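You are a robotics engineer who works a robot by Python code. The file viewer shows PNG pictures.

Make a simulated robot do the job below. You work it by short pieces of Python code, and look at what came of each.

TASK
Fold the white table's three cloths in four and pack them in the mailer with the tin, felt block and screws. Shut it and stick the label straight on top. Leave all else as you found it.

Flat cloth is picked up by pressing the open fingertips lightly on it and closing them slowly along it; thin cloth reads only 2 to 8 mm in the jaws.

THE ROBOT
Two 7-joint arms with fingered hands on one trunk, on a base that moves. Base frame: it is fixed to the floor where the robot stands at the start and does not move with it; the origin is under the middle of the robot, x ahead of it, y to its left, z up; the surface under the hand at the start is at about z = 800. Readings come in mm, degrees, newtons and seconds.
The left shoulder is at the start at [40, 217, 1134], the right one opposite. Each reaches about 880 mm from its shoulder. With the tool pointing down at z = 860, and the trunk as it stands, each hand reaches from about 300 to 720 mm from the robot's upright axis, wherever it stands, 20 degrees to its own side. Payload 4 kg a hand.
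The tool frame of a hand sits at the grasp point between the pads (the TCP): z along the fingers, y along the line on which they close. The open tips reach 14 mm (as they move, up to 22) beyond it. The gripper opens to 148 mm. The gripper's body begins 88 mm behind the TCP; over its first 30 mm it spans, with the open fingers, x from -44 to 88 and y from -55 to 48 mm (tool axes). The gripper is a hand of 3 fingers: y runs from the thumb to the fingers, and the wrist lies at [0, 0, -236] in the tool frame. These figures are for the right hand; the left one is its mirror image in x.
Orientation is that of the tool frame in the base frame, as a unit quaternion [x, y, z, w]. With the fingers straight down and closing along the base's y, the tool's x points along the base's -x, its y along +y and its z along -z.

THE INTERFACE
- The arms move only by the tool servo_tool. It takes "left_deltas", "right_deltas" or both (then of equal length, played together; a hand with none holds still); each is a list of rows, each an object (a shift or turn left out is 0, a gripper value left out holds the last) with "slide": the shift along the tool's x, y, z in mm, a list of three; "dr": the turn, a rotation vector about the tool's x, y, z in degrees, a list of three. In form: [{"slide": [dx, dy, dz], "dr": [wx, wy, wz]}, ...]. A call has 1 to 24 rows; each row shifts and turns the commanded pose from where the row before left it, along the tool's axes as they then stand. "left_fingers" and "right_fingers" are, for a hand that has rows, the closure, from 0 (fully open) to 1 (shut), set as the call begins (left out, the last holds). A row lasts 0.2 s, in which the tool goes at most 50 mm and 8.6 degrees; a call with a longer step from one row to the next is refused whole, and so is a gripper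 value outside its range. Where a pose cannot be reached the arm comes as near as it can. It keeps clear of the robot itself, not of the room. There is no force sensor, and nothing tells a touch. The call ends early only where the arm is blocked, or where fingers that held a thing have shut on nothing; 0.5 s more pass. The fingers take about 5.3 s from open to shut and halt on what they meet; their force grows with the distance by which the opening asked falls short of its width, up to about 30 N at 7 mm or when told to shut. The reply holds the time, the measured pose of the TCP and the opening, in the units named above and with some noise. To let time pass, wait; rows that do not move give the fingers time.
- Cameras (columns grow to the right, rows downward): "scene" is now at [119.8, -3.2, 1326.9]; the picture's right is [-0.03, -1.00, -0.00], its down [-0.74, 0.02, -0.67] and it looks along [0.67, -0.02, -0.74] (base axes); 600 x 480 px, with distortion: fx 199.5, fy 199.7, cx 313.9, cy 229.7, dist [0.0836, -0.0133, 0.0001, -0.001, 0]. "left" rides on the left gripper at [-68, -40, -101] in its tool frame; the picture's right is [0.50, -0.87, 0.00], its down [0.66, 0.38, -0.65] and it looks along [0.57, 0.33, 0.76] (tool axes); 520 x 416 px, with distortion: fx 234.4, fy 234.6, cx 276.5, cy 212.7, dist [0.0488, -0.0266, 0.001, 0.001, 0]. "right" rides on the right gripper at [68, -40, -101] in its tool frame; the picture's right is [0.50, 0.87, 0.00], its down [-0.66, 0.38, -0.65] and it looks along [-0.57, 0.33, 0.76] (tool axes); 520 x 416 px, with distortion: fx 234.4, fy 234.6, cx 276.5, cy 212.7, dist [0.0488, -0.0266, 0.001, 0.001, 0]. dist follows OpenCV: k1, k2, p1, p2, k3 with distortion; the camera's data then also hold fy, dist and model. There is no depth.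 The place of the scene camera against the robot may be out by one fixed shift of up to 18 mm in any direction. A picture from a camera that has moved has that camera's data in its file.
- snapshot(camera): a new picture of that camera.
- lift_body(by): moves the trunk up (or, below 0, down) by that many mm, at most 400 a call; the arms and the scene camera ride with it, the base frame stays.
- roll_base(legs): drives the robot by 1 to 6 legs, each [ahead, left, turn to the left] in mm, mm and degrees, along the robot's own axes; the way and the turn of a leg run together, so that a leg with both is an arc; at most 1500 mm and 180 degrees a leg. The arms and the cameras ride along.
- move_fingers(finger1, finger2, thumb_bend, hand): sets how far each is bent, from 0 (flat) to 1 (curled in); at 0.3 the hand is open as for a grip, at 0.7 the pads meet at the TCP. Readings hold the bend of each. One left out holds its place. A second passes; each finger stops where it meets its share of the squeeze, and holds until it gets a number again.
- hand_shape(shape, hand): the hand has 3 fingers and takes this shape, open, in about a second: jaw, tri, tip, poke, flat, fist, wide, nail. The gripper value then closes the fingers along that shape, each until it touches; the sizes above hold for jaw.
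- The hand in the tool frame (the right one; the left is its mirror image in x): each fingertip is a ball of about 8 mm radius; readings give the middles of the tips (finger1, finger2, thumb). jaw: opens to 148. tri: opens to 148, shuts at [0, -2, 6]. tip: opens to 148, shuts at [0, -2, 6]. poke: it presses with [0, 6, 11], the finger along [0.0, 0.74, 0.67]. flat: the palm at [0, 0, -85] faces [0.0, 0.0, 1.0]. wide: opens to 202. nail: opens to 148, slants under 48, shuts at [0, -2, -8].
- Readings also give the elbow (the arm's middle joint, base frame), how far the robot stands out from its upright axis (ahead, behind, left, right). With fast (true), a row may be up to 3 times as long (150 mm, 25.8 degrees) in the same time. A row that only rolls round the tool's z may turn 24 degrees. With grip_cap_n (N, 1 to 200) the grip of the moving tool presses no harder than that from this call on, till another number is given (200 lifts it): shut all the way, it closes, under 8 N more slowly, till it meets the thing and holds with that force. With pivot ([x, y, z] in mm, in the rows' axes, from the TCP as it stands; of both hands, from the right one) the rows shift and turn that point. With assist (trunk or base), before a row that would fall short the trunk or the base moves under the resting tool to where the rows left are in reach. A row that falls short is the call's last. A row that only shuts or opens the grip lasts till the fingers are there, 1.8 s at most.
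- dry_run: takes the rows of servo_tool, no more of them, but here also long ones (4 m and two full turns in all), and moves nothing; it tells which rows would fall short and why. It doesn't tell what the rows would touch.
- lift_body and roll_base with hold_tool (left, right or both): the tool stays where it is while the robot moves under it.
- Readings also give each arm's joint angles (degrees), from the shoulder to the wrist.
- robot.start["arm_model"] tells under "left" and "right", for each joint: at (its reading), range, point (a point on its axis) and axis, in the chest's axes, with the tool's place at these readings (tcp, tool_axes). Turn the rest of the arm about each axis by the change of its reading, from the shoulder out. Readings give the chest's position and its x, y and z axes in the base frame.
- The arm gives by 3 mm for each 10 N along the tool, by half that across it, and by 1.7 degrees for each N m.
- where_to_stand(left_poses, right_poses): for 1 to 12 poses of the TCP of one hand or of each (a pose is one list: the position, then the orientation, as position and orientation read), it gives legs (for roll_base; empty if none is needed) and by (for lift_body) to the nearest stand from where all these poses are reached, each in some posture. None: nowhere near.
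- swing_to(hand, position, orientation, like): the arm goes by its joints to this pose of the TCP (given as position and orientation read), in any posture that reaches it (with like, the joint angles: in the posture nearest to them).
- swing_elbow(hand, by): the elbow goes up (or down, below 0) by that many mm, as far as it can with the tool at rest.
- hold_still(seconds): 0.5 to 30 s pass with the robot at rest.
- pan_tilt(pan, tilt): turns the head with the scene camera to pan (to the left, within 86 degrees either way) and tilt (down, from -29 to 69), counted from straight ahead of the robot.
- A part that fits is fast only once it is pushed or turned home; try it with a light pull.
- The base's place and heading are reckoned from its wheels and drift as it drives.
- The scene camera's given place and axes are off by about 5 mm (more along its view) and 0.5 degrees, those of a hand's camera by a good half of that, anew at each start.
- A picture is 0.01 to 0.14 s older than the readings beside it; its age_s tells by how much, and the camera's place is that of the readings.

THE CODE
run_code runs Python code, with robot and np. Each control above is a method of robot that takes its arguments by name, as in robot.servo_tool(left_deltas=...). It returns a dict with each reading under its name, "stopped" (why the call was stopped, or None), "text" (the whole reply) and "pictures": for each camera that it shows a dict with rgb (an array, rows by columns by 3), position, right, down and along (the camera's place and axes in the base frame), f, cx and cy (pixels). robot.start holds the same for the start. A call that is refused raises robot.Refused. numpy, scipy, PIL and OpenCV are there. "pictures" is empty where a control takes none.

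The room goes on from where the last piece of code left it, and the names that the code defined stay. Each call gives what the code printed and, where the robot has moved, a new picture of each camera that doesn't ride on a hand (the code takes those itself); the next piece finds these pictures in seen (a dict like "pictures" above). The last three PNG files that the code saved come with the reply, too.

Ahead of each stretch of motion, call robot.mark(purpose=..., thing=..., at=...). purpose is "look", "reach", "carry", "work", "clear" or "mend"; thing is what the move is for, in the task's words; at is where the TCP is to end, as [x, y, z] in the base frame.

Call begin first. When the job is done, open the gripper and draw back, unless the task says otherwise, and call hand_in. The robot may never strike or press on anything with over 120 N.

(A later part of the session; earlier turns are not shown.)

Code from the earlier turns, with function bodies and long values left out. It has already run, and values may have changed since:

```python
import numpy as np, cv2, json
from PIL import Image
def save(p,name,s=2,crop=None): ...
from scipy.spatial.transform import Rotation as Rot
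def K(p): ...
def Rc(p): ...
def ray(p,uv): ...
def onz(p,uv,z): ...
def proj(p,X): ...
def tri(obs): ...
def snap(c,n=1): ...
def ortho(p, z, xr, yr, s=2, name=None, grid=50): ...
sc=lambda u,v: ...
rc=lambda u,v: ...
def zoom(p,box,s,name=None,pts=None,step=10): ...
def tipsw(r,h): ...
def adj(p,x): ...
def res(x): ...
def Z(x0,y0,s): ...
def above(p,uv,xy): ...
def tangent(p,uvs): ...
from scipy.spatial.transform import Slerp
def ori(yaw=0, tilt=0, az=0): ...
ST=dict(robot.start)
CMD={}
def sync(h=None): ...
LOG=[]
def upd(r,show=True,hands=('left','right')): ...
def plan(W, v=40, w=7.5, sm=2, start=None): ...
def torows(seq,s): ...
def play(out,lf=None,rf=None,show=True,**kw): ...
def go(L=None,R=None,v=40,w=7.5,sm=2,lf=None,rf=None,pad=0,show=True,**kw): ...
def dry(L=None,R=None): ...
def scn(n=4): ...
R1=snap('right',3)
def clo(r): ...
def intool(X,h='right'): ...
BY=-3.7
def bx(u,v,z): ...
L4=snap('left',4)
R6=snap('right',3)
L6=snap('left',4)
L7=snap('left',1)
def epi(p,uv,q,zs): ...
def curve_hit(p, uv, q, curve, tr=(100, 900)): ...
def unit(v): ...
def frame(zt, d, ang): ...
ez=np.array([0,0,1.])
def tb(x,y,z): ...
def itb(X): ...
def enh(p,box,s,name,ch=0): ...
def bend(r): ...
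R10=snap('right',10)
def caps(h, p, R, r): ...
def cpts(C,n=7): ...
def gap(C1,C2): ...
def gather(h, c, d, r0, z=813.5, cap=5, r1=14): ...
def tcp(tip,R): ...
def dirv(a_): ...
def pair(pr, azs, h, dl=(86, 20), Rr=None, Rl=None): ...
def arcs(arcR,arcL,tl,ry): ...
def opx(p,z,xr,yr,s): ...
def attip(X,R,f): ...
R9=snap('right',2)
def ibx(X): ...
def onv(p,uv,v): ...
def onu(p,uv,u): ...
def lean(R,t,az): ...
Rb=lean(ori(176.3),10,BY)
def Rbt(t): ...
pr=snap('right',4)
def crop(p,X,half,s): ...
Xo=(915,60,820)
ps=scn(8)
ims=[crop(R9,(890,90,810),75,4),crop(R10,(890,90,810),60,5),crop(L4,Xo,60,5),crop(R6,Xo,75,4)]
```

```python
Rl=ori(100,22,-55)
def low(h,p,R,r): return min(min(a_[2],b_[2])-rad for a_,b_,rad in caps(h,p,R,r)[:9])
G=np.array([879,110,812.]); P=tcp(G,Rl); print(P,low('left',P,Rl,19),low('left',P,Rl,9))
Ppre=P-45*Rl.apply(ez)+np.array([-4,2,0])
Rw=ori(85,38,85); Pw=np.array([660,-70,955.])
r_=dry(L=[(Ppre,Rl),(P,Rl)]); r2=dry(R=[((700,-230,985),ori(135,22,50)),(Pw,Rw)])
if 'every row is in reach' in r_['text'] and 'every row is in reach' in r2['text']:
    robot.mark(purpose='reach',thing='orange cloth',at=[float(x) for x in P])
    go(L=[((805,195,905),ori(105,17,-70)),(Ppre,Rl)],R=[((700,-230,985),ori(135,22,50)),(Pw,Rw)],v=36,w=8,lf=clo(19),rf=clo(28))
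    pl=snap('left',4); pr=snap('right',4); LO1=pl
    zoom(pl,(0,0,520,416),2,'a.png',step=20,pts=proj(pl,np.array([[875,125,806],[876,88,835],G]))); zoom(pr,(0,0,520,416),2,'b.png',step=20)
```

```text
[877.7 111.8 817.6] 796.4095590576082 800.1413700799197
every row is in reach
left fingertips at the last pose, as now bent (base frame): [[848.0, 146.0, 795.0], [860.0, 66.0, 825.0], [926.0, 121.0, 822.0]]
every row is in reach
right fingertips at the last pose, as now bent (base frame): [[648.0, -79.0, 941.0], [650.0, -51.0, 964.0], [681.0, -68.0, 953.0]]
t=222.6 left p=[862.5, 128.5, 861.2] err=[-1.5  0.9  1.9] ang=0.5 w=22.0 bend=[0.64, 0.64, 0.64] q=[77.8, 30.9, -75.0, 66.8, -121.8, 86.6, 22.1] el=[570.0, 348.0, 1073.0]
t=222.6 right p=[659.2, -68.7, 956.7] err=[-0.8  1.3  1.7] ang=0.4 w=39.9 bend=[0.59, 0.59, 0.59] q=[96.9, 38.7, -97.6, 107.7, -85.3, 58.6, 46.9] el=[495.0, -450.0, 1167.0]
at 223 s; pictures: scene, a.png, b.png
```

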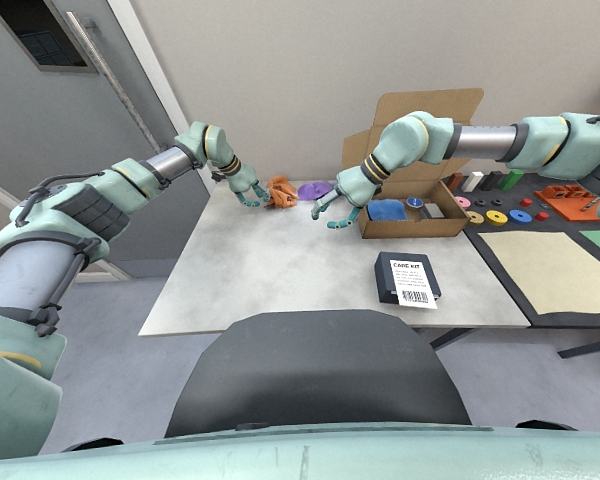

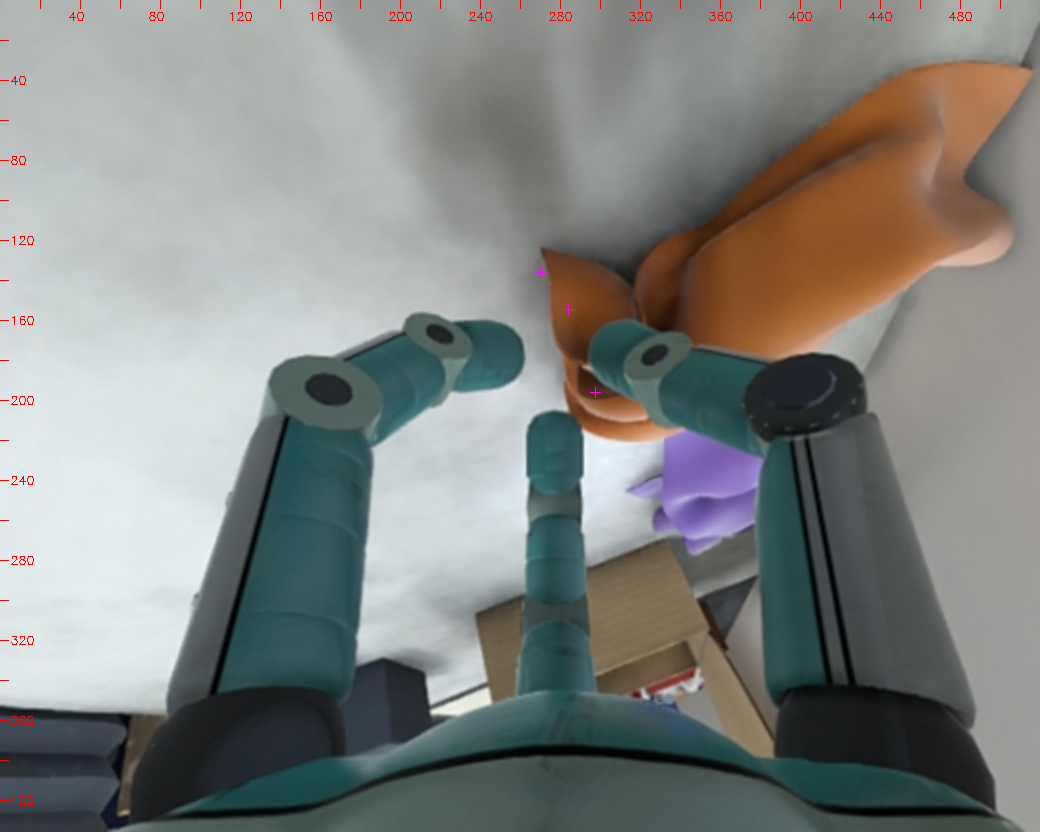

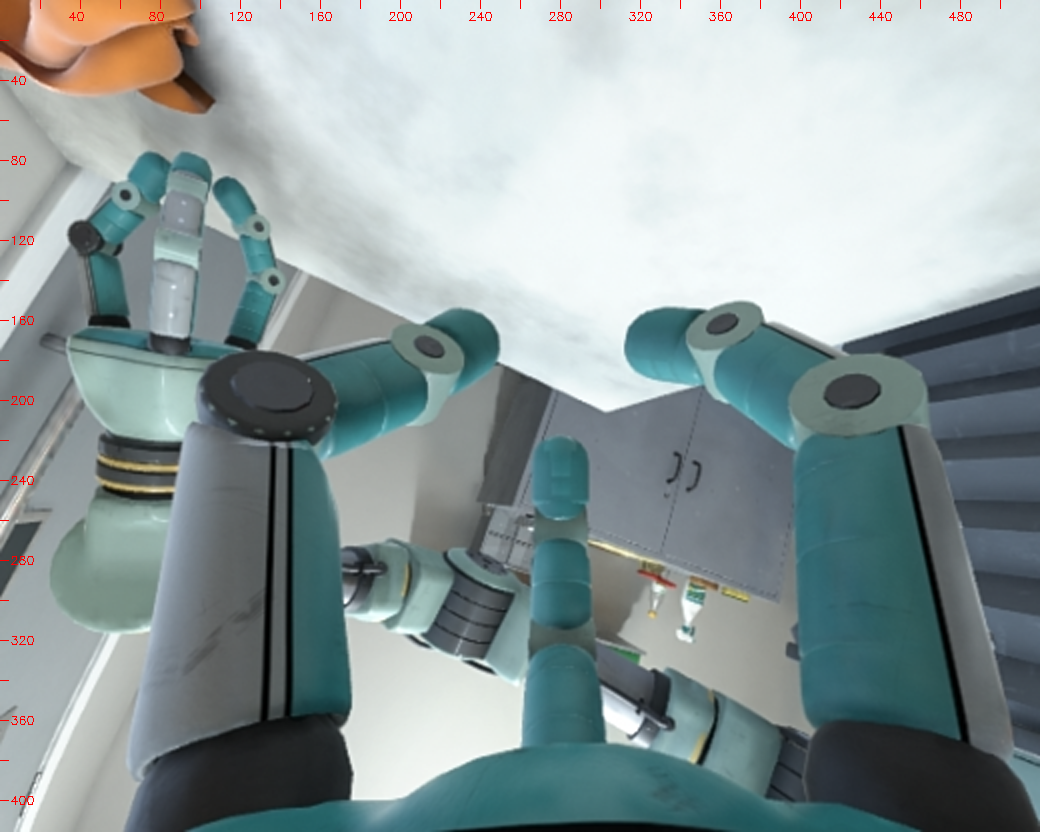

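```python
print('tip',tri([(pl,(270.5,123)),(pr,(107.5,51)),(R9,(132.5,100))]), onz(pl,[(270.5,123)],801.5))
cv=[(132.5,100),(122,103),(100,95),(70,85),(55,76),(51,66)]
for uv in [(274,140),(276,160),(281,175),(290,181)]: print('top edge',uv,curve_hit(pl,uv,R9,cv,(80,400)))
cv=[(132.5,100),(115,80),(100,62),(88,50)]
for uv in [(285,126),(300,132),(314,143),(318,155)]: print('low edge',uv,curve_hit(pl,uv,R9,cv,(80,400)),onz(pl,[uv],801.5))
zoom(pl,(240,100,360,230),8,'a.png',step=10)
```

```text
tip (array([877.5, 129.7, 798.6]), [[-2.5, -0.2], [-1.4, -0.8], [-0.6, 0.1]]) [[878.8 130.8 801.5]]
top edge (274, 140) (array([876.4, 124.1, 810.5]), 0.1, array([118.8, 101.7]))
top edge (276, 160) (array([872.1, 115. , 819.2]), 0.2, array([108.6,  98.3]))
top edge (281, 175) (array([871. , 107.1, 826.6]), 0.1, array([95.5, 93.4]))
top edge (290, 181) (array([875.1, 102.9, 831.5]), 0.4, array([80.7, 88.9]))
low edge (285, 126) (array([888.2, 119.6, 796.5]), 0.2, array([117.,  82.])) [[887.5 123.5 801.5]]
low edge (300, 132) (array([897.7, 108. , 795.8]), 0.1, array([100.1,  62. ])) [[896.6 112.9 801.5]]
low edge (314, 143) (array([904.6,  98.6, 803.3]), 10.8, array([77.2, 49.6])) [[905.1  96.9 801.5]]
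low edge (318, 155) (array([903.3,  94.6, 812.8]), 24.3, array([63.7, 49.8])) [[906.3  82.5 801.5]]
at 223 s; pictures: a.png
```

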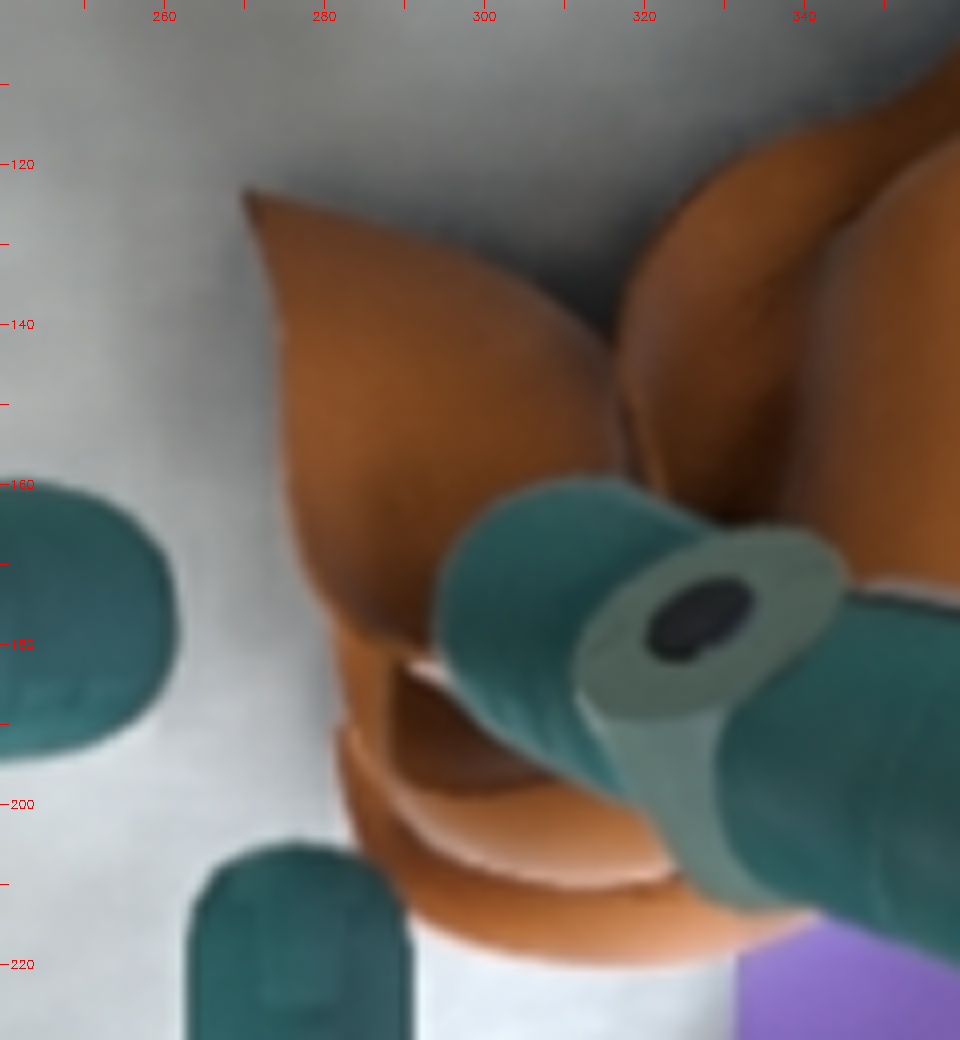

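```python
Rl=ori(102,16,-55)
G=np.array([879,112,809.]); P=tcp(G,Rl); print(low('left',P+3*ez,Rl,19),low('left',P,Rl,9))
go(L=[(P+np.array([-10,7,20]),Rl),(P+np.array([-6,1,3]),None)],v=[12,8],sm=1)
p1=snap('left',3)
go(L=[(P+np.array([-2,0,2]),None),(P,None)],v=0.9,sm=0,lf=1.0,grip_cap_n=8)
pl=snap('left',4); pr=snap('right',4); print(ST['left_fingertips'])
zoom(p1,(180,90,400,270),5,'a.png',step=10); zoom(pl,(180,90,400,270),5,'b.png',step=10); zoom(pr,(20,0,160,110),7,'c.png',step=10)
```

```text
798.3019268614697 798.0377548291171
t=224.2 left p=[870.8, 115.6, 819.5] err=[-1.3  1.2  1.7] ang=0.3 w=22.0 bend=[0.64, 0.64, 0.64] q=[77.2, 23.8, -78.4, 55.8, -123.0, 87.2, 20.7] el=[584.0, 304.0, 1064.0]
t=227.8 left p=[876.9, 114.4, 817.8] err=[-1.2  1.   3. ] ang=0.3 w=0.0 bend=[0.7, 0.7, 0.7] q=[77.4, 22.3, -78.4, 52.5, -122.5, 86.8, 18.9] el=[586.0, 295.0, 1064.0]
[[-5.0, 5.6, 7.8], [5.2, 4.7, 6.9], [0.4, -9.1, 7.6]]
at 228 s; pictures: scene, a.png, b.png, c.png
```

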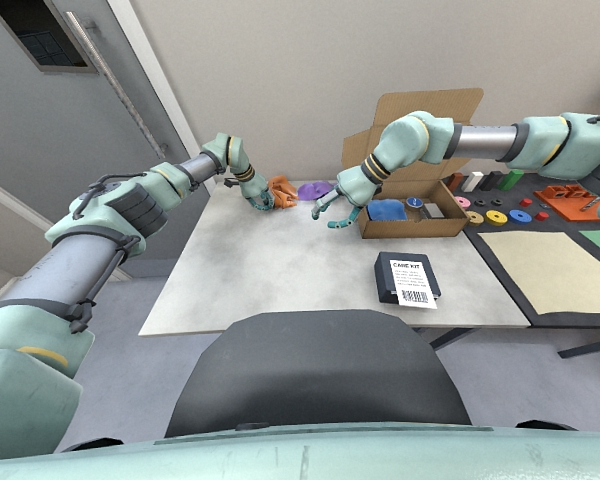

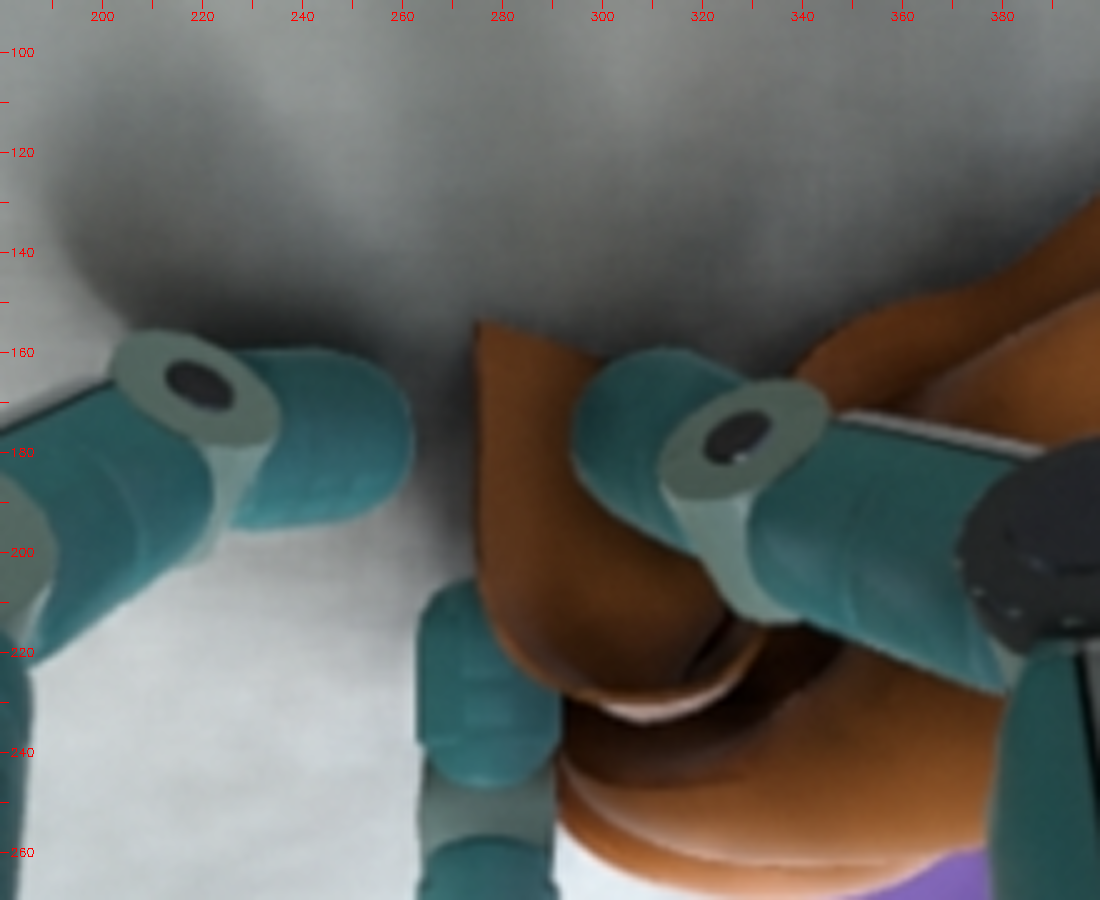

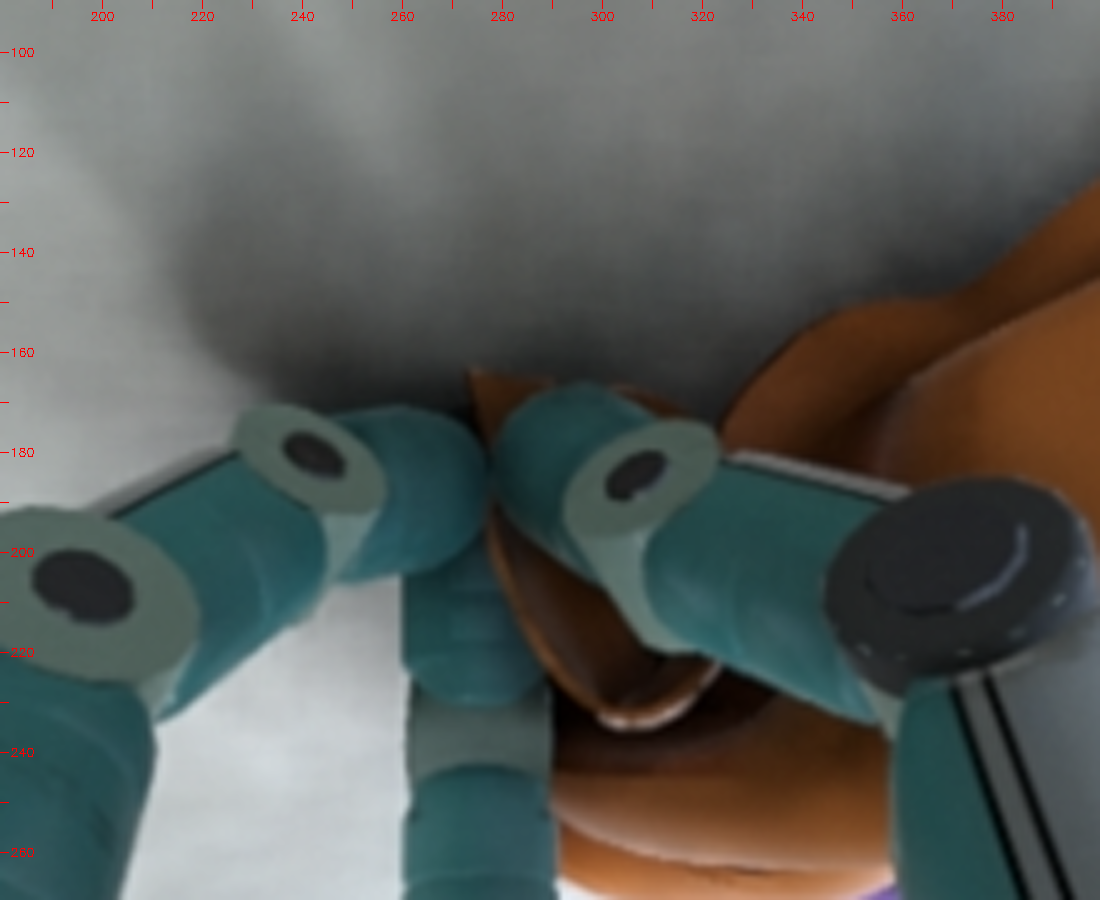

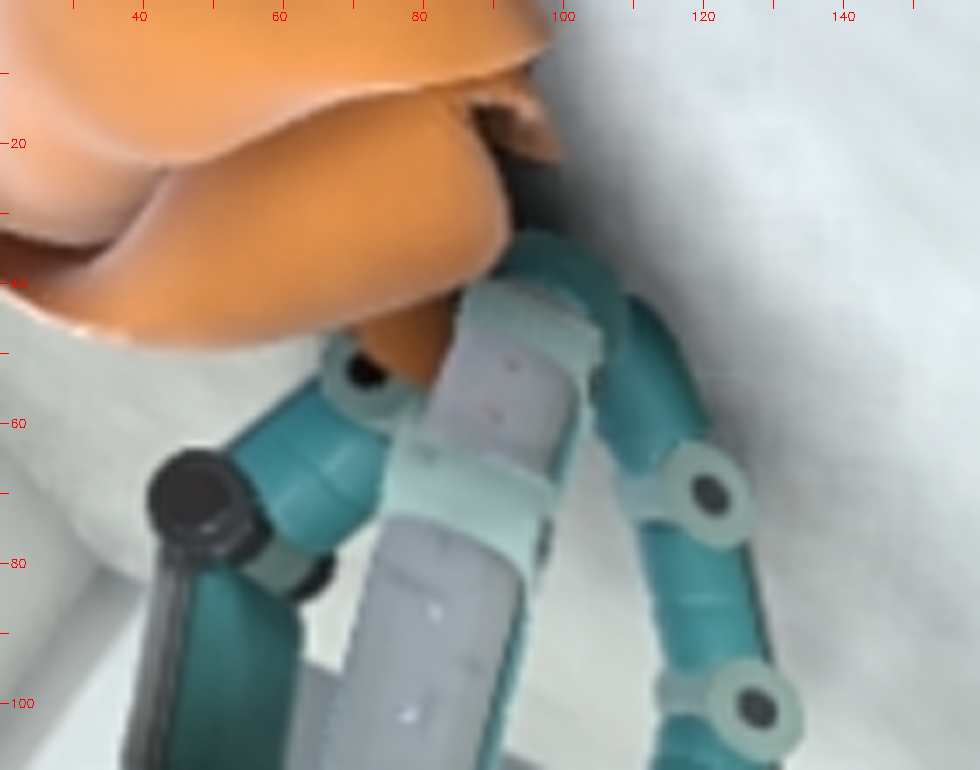

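```python
Rh=ori(102,24,-35)
W=[((868,125,865),None),((810,160,1010),ori(102,20,-45)),((700,185,1165),Rh)]
r_=dry(L=W)
if 'every row is in reach' in r_['text']:
    robot.mark(purpose='work',thing='orange cloth',at=[700,185,1165])
    go(L=W,v=[15,28,32],sm=3,pad=4)
    pl=snap('left',4); pr=snap('right',4); ps=scn(4)
    zoom(pl,(0,0,520,416),2,'a.png',step=20); zoom(pr,(0,0,520,416),2,'b.png',step=20); zoom(ps,(150,50,350,280),5,'c.png',step=10)
```

```text
every row is in reach
left fingertips at the last pose, as now bent (base frame): [[695.0, 188.0, 1157.0], [697.0, 178.0, 1161.0], [709.0, 187.0, 1163.0]]
t=232.6 left p=[698.7, 186.7, 1167.0] err=[-1.3  1.7  2. ] ang=0.4 w=0.0 bend=[0.69, 0.7, 0.7] q=[113.2, 49.3, -74.4, 102.3, -117.7, 119.2, 33.2] el=[490.0, 449.0, 1244.0]
at 233 s; pictures: scene, a.png, b.png, c.png
```

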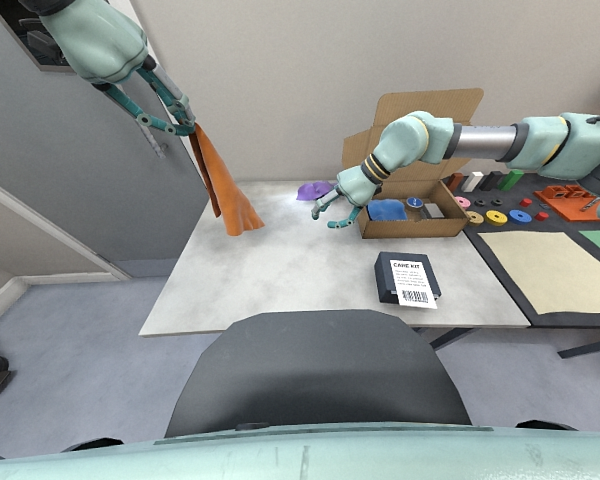

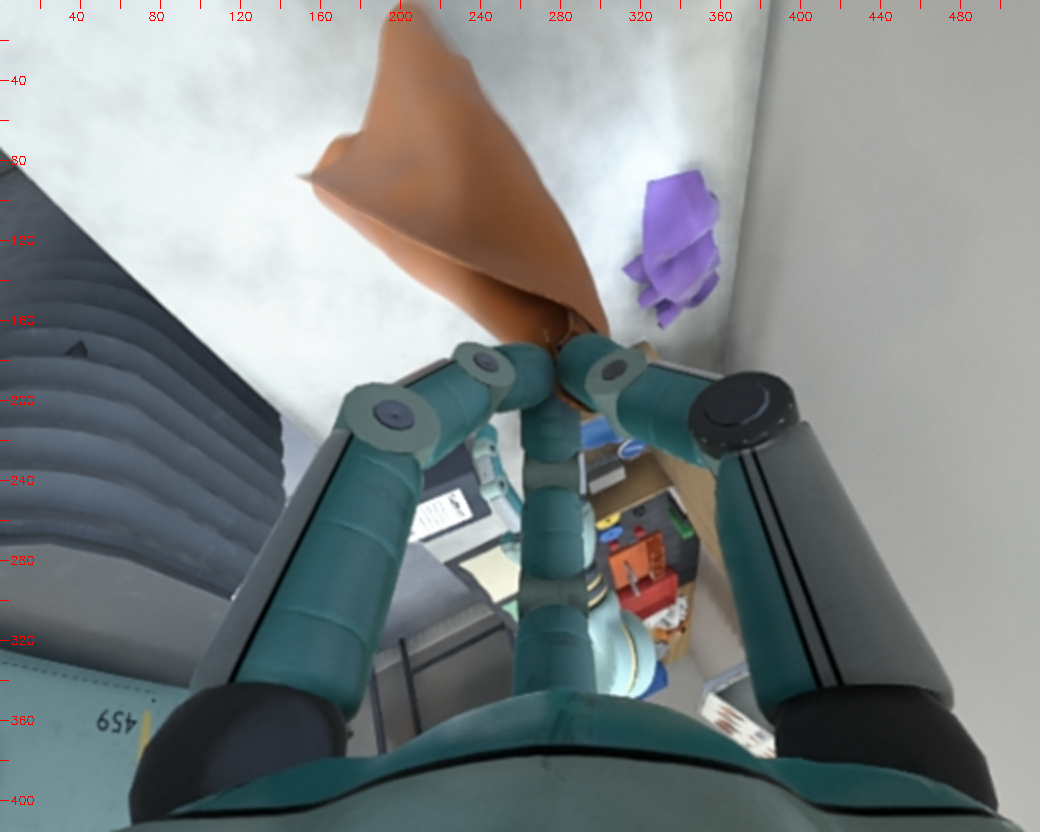

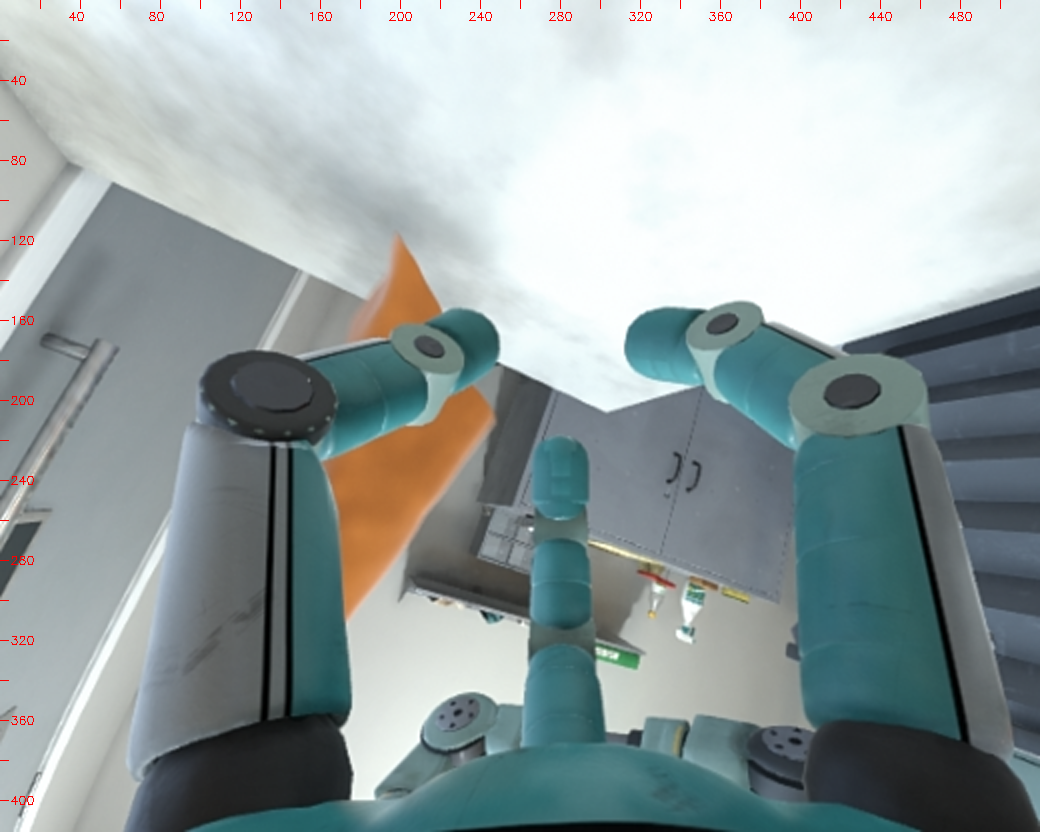

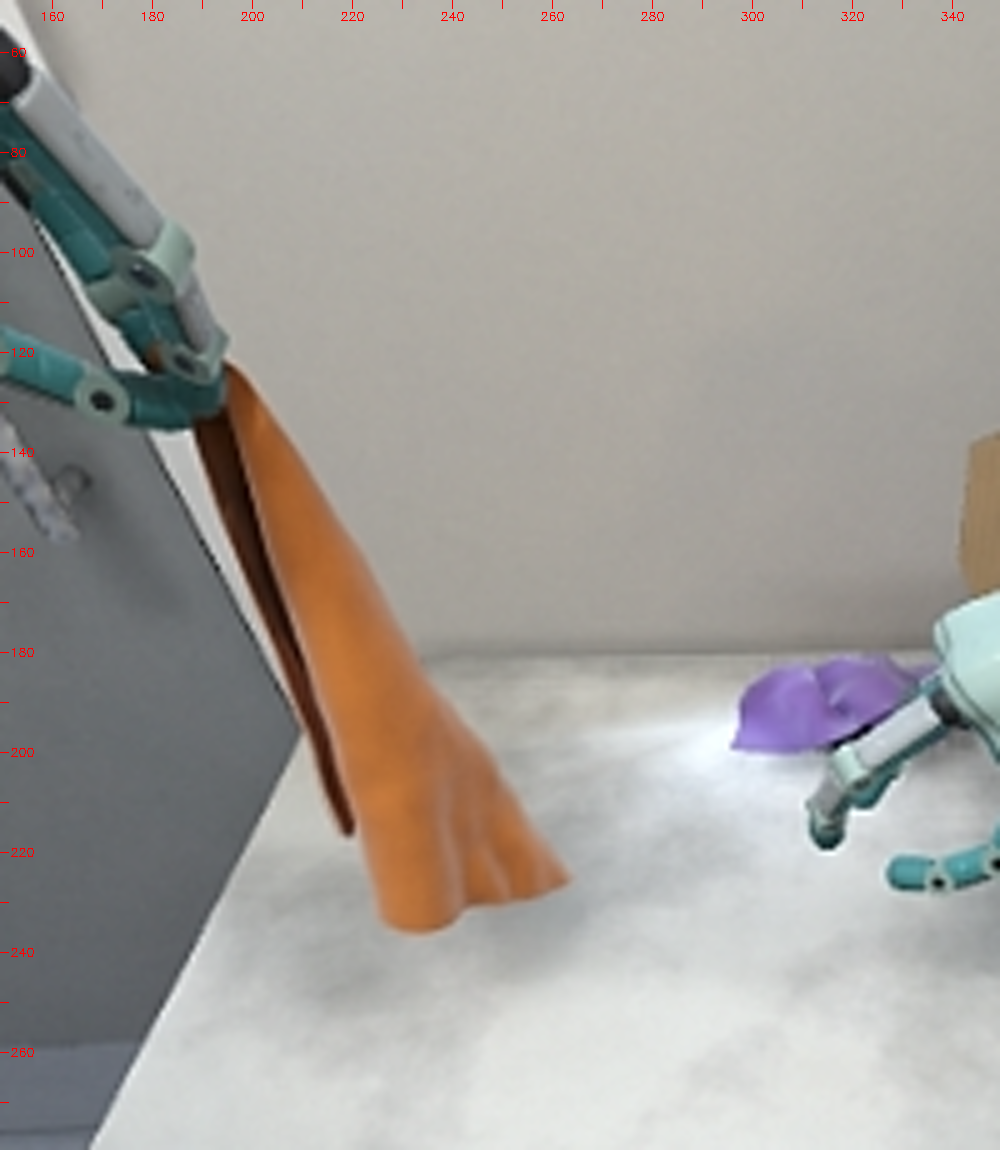

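```python
pl=snap('left',3); pr=snap('right',3); ps=scn(3)
zoom(pl,(120,0,340,220),4,'a.png',step=10); zoom(pr,(130,90,290,330),4,'b.png',step=10); zoom(ps,(170,110,280,250),7,'c.png',step=10)
```

```text
at 237 s; pictures: a.png, b.png, c.png
```

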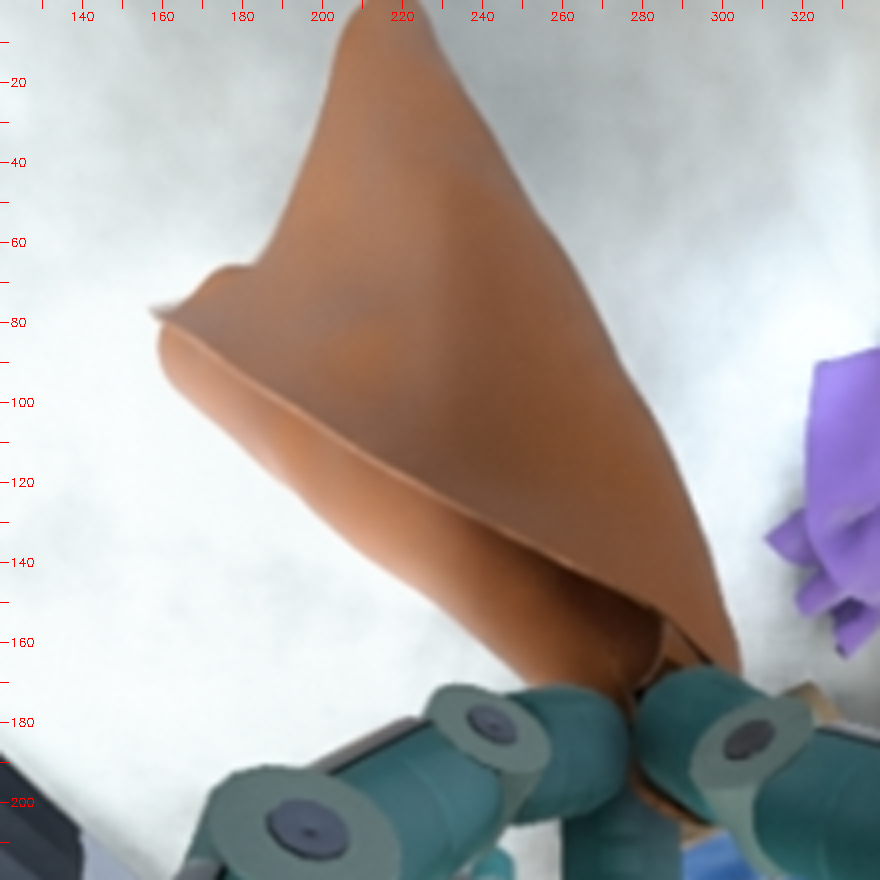

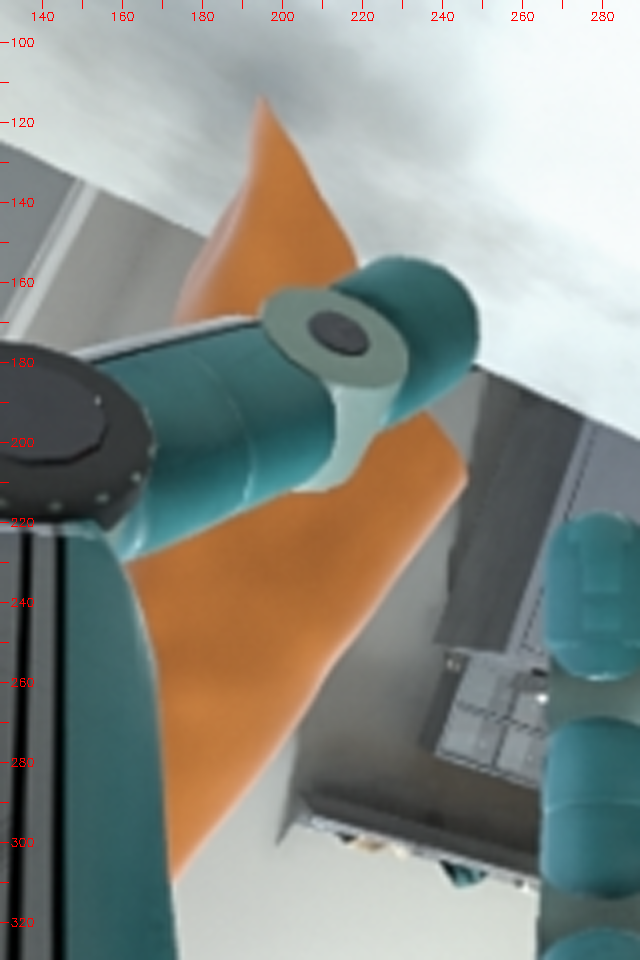

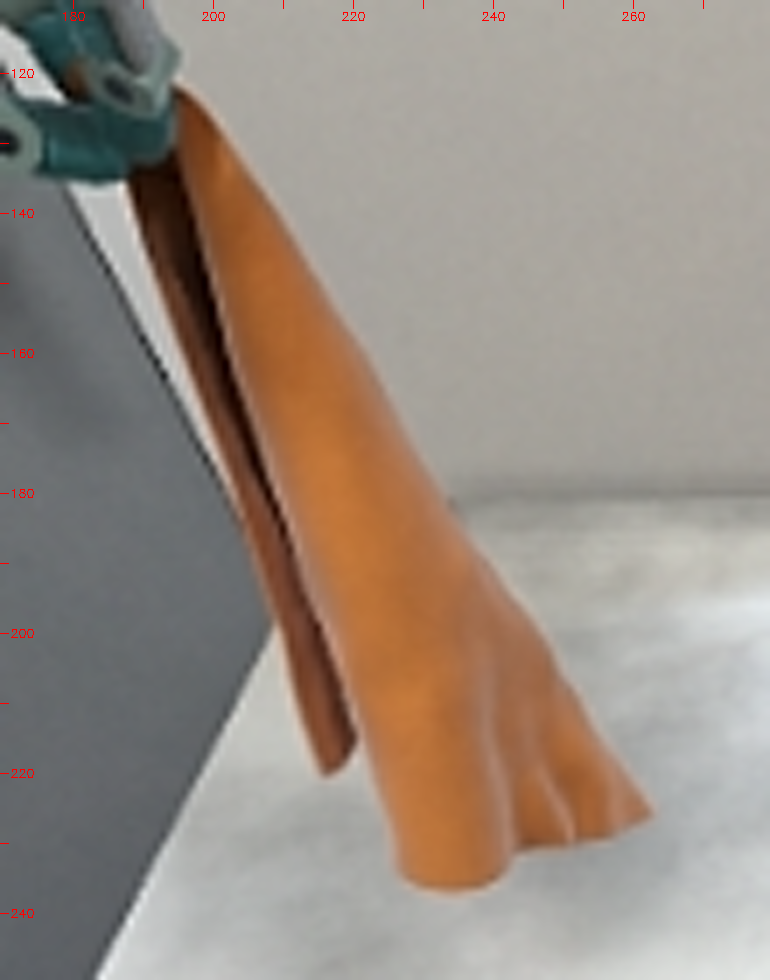

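```python
print('S1',tri([(pl,(156,76)),(ps,(216.5,220.5))]))
print('bottom',tri([(pr,(195,113)),(ps,(263,226))]))
cs=[(187,133),(195,160),(203,183),(210,203),(216.5,220.5)]
for uv in [(283,152),(260,140),(230,125),(200,107),(175,89)]: print('edge1',uv,curve_hit(pl,uv,ps,cs,(80,500)))
cs=[(226,232),(230,236),(238,236),(243,231),(251,230),(263,226)]
for uv in [(246,207),(236,192),(219,155),(208,135)]: print('low',uv,curve_hit(pr,uv,ps,cs,(80,500)))
cs=[(195,130),(202,165),(213,195),(221,215),(226,232)]
for uv in [(159,88),(165,98),(200,128),(240,162)]: print('edge2',uv,curve_hit(pl,uv,ps,cs,(80,500)))
for uv in [(183,66),(177,66),(195,40),(203,12)]: print('low1',uv,[onz(pl,[uv],z)[0].round().tolist() for z in (920,900,880,860)])
print(pl['position'],pr['position'])
```

```text
S1 (array([657.9, 198.2, 959.4]), [[5.0, 2.8], [-1.8, 1.1]])
bottom (array([753.9, 115.2, 831.2]), [[-0.6, 0.2], [0.1, 0.2]])
edge1 (283, 152) (array([ 716.8,  192.6, 1140.8]), 0.7, array([187.4, 132.4]))
edge1 (260, 140) (array([ 709. ,  194. , 1121.8]), 0.0, array([190.4, 144.5]))
edge1 (230, 125) (array([ 696.8,  194.6, 1090.8]), 0.1, array([195.8, 162.7]))
edge1 (200, 107) (array([ 682.4,  194.3, 1044.7]), 0.1, array([204., 186.]))
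edge1 (175, 89) (array([667.3, 194.5, 988.2]), 0.1, array([212.6, 210.1]))
low (246, 207) (array([643.8, 154.5, 912.3]), 1.2, array([238.3, 237.2]))
low (236, 192) (array([664.8, 165.7, 893.5]), 0.0, array([237.2, 236. ]))
low (219, 155) (array([709.9, 184.6, 841.7]), 0.1, array([238. , 236.1]))
low (208, 135) (array([738.5, 193.9, 813.8]), 0.0, array([238.9, 235.1]))
edge2 (159, 88) (array([646.6, 182.1, 929. ]), 1.3, array([225.1, 232.9]))
edge2 (165, 98) (array([648.8, 177.5, 949.5]), 0.1, array([224.4, 226.6]))
edge2 (200, 128) (array([ 673.2,  179. , 1045.5]), 0.1, array([210.5, 187.9]))
edge2 (240, 162) (array([ 690.9,  177.2, 1110.7]), 0.2, array([199.8, 154.5]))
low1 (183, 66) [[683.0, 188.0, 920.0], [683.0, 182.0, 900.0], [682.0, 177.0, 880.0], [682.0, 171.0, 860.0]]
low1 (177, 66) [[677.0, 191.0, 920.0], [676.0, 185.0, 900.0], [675.0, 179.0, 880.0], [674.0, 174.0, 860.0]]
low1 (195, 40) [[709.0, 205.0, 920.0], [710.0, 200.0, 900.0], [711.0, 195.0, 880.0], [712.0, 190.0, 860.0]]
low1 (203, 12) [[729.0, 223.0, 920.0], [731.0, 219.0, 900.0], [733.0, 216.0, 880.0], [736.0, 212.0, 860.0]]
[ 691.9  285.2 1250.9] [ 689.2 -188.6  993.6]
at 237 s; pictures: none, as the robot has not moved
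```

```python
Rh=ori(-8,68,-12)
W=[((750,180,1172),Rh)]
r_=dry(L=[((725,183,1170),Slerp([0,1],Rot.concatenate([CMD['left'][1],Rh]))(0.5))]+W)
if 'every row is in reach' in r_['text']:
    go(L=W,v=30,w=6.5,sm=3,pad=3)
```

```text
every row is in reach
left fingertips at the last pose, as now bent (base frame): [[758.0, 186.0, 1175.0], [754.0, 185.0, 1165.0], [753.0, 170.0, 1172.0]]
t=243.8 left p=[748.1, 181.7, 1174.4] err=[-1.9  1.7  2.4] ang=0.3 w=0.0 bend=[0.7, 0.7, 0.7] q=[119.8, 59.0, -96.8, 133.2, -154.3, 81.8, -32.2] el=[444.0, 492.0, 1237.0]
at 244 s; pictures: scene
```

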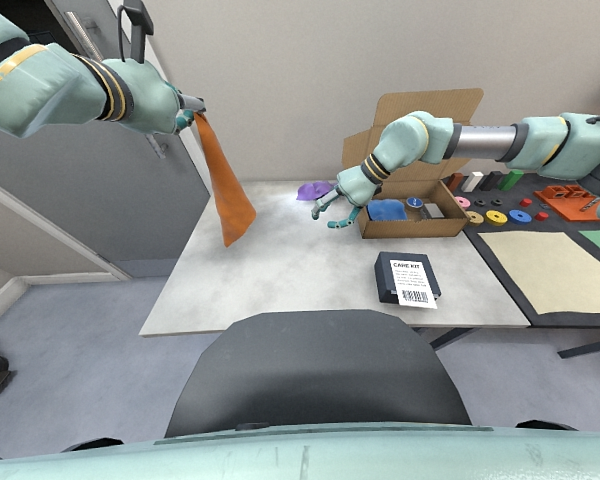

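```python
pl=snap('left',2); pr=snap('right',2); ps=scn(2)
zoom(pl,(0,0,520,416),2,'a.png',step=20); zoom(pr,(100,80,300,380),3,'b.png',step=10); zoom(ps,(170,90,300,250),6,'c.png',step=10)
```

```text
at 245 s; pictures: a.png, b.png, c.png
```

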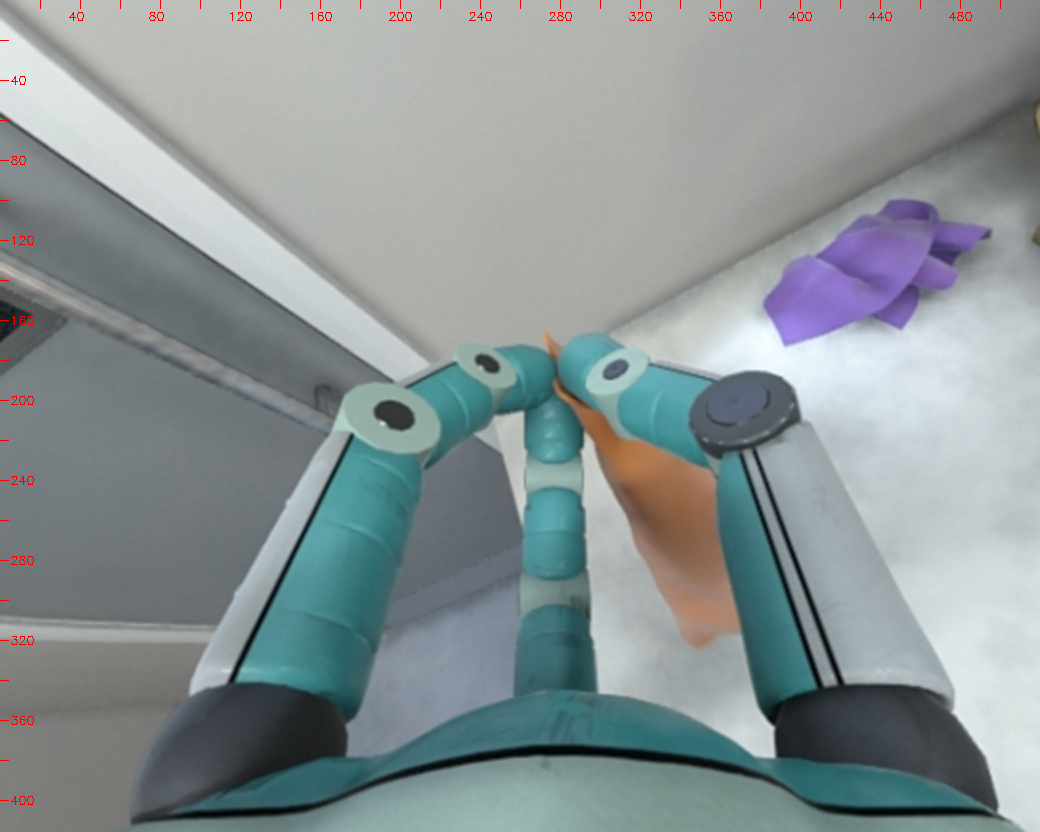

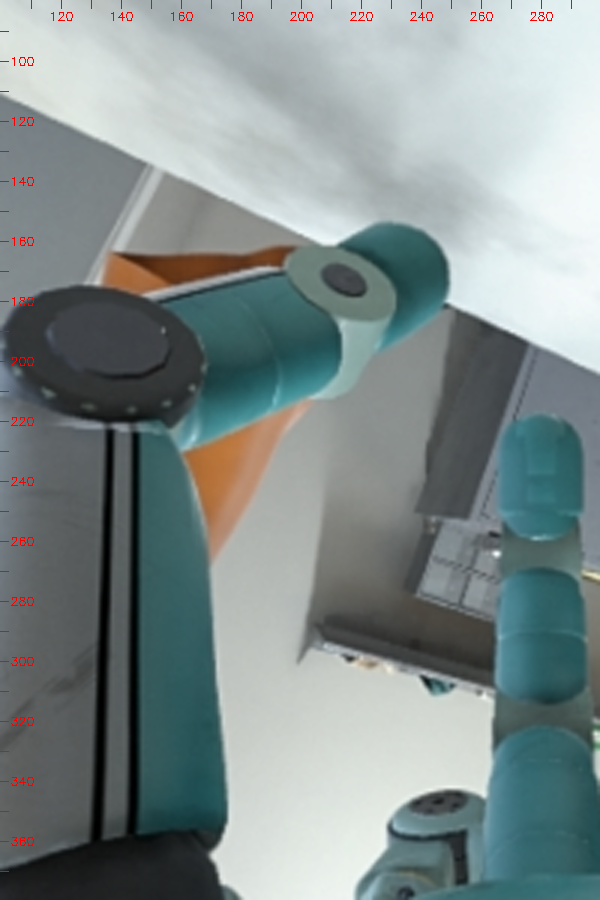

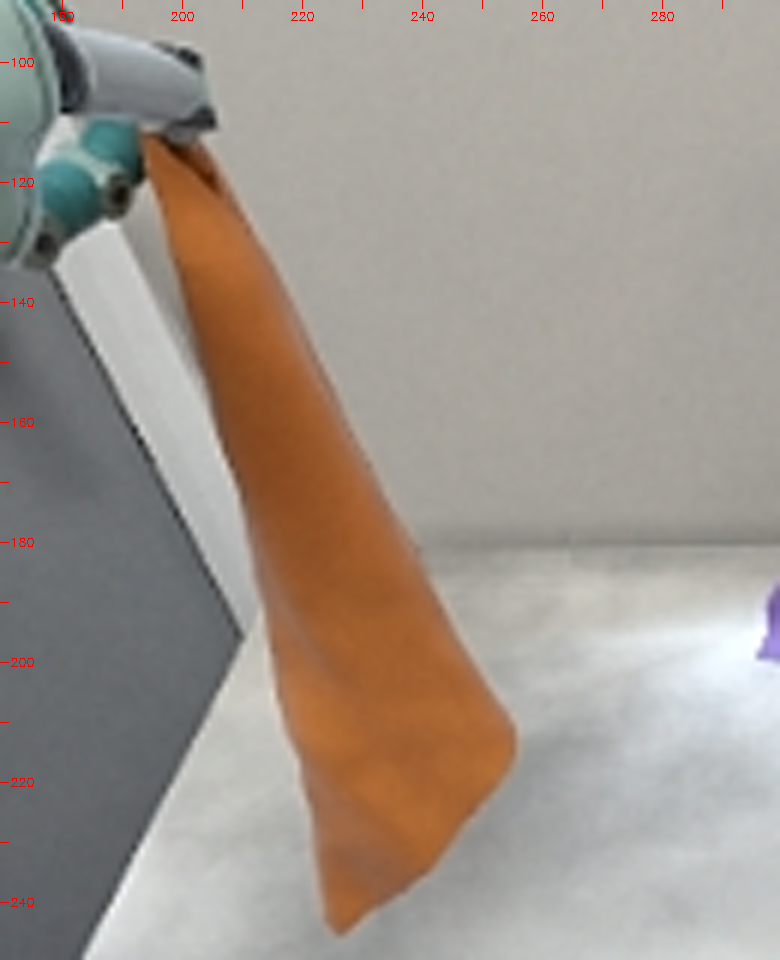

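```python
pr=snap('right',2); ps=scn(2); pl=snap('left',2)
pin=tipsw(ST,'left').mean(0)
def ondist(p,uv,c,L):
    d=ray(p,[uv])[0]; o=np.array(p['position']); b=(c-o)@d; q=L*L-(np.linalg.norm(c-o)**2-b*b)
    return [(o+(b+s*np.sqrt(max(q,0)))*d).round() for s in (-1,1)], round(float(np.sqrt(np.linalg.norm(c-o)**2-b*b)))
print(pin)
d=ray(pr,[(136,163)])[0]; o=np.array(pr['position'])
for t in range(280,440,20):
    X=o+t*d; print(X.round(),round(np.linalg.norm(X-pin)),proj(ps,X[None]).round(1),proj(pl,X[None]).round(1))
print('bottom',tri([(pl,(349,323)),(ps,(226,245.5))]))
zoom(pr,(110,140,230,280),7,'a.png',step=10); zoom(pl,(260,150,400,340),5,'b.png',step=10); zoom(ps,(170,90,300,250),6,'c.png',step=10)
```

```text
[ 754.5  180.3 1171.4]
[773.  72. 932.] 264 [[272.  197.4]] [[410.8 221.4]]
[779.  90. 928.] 261 [[266.  197.7]] [[395.  225.6]]
[785. 109. 923.] 260 [[260.1 197.9]] [[380.2 229.6]]
[791. 127. 919.] 261 [[254.3 198.1]] [[366.4 233.3]]
[797. 146. 915.] 263 [[248.6 198.4]] [[353.4 236.8]]
[803. 164. 910.] 266 [[243.  198.6]] [[341.1 240.1]]
[809. 183. 906.] 271 [[237.5 198.8]] [[329.5 243.2]]
[815. 202. 901.] 277 [[232. 199.]] [[318.6 246.2]]
bottom (array([699.6, 225.9, 813.8]), [[-0.1, 0.2], [0.1, -0.0]])
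at 247 s; pictures: a.png, b.png, c.png
```

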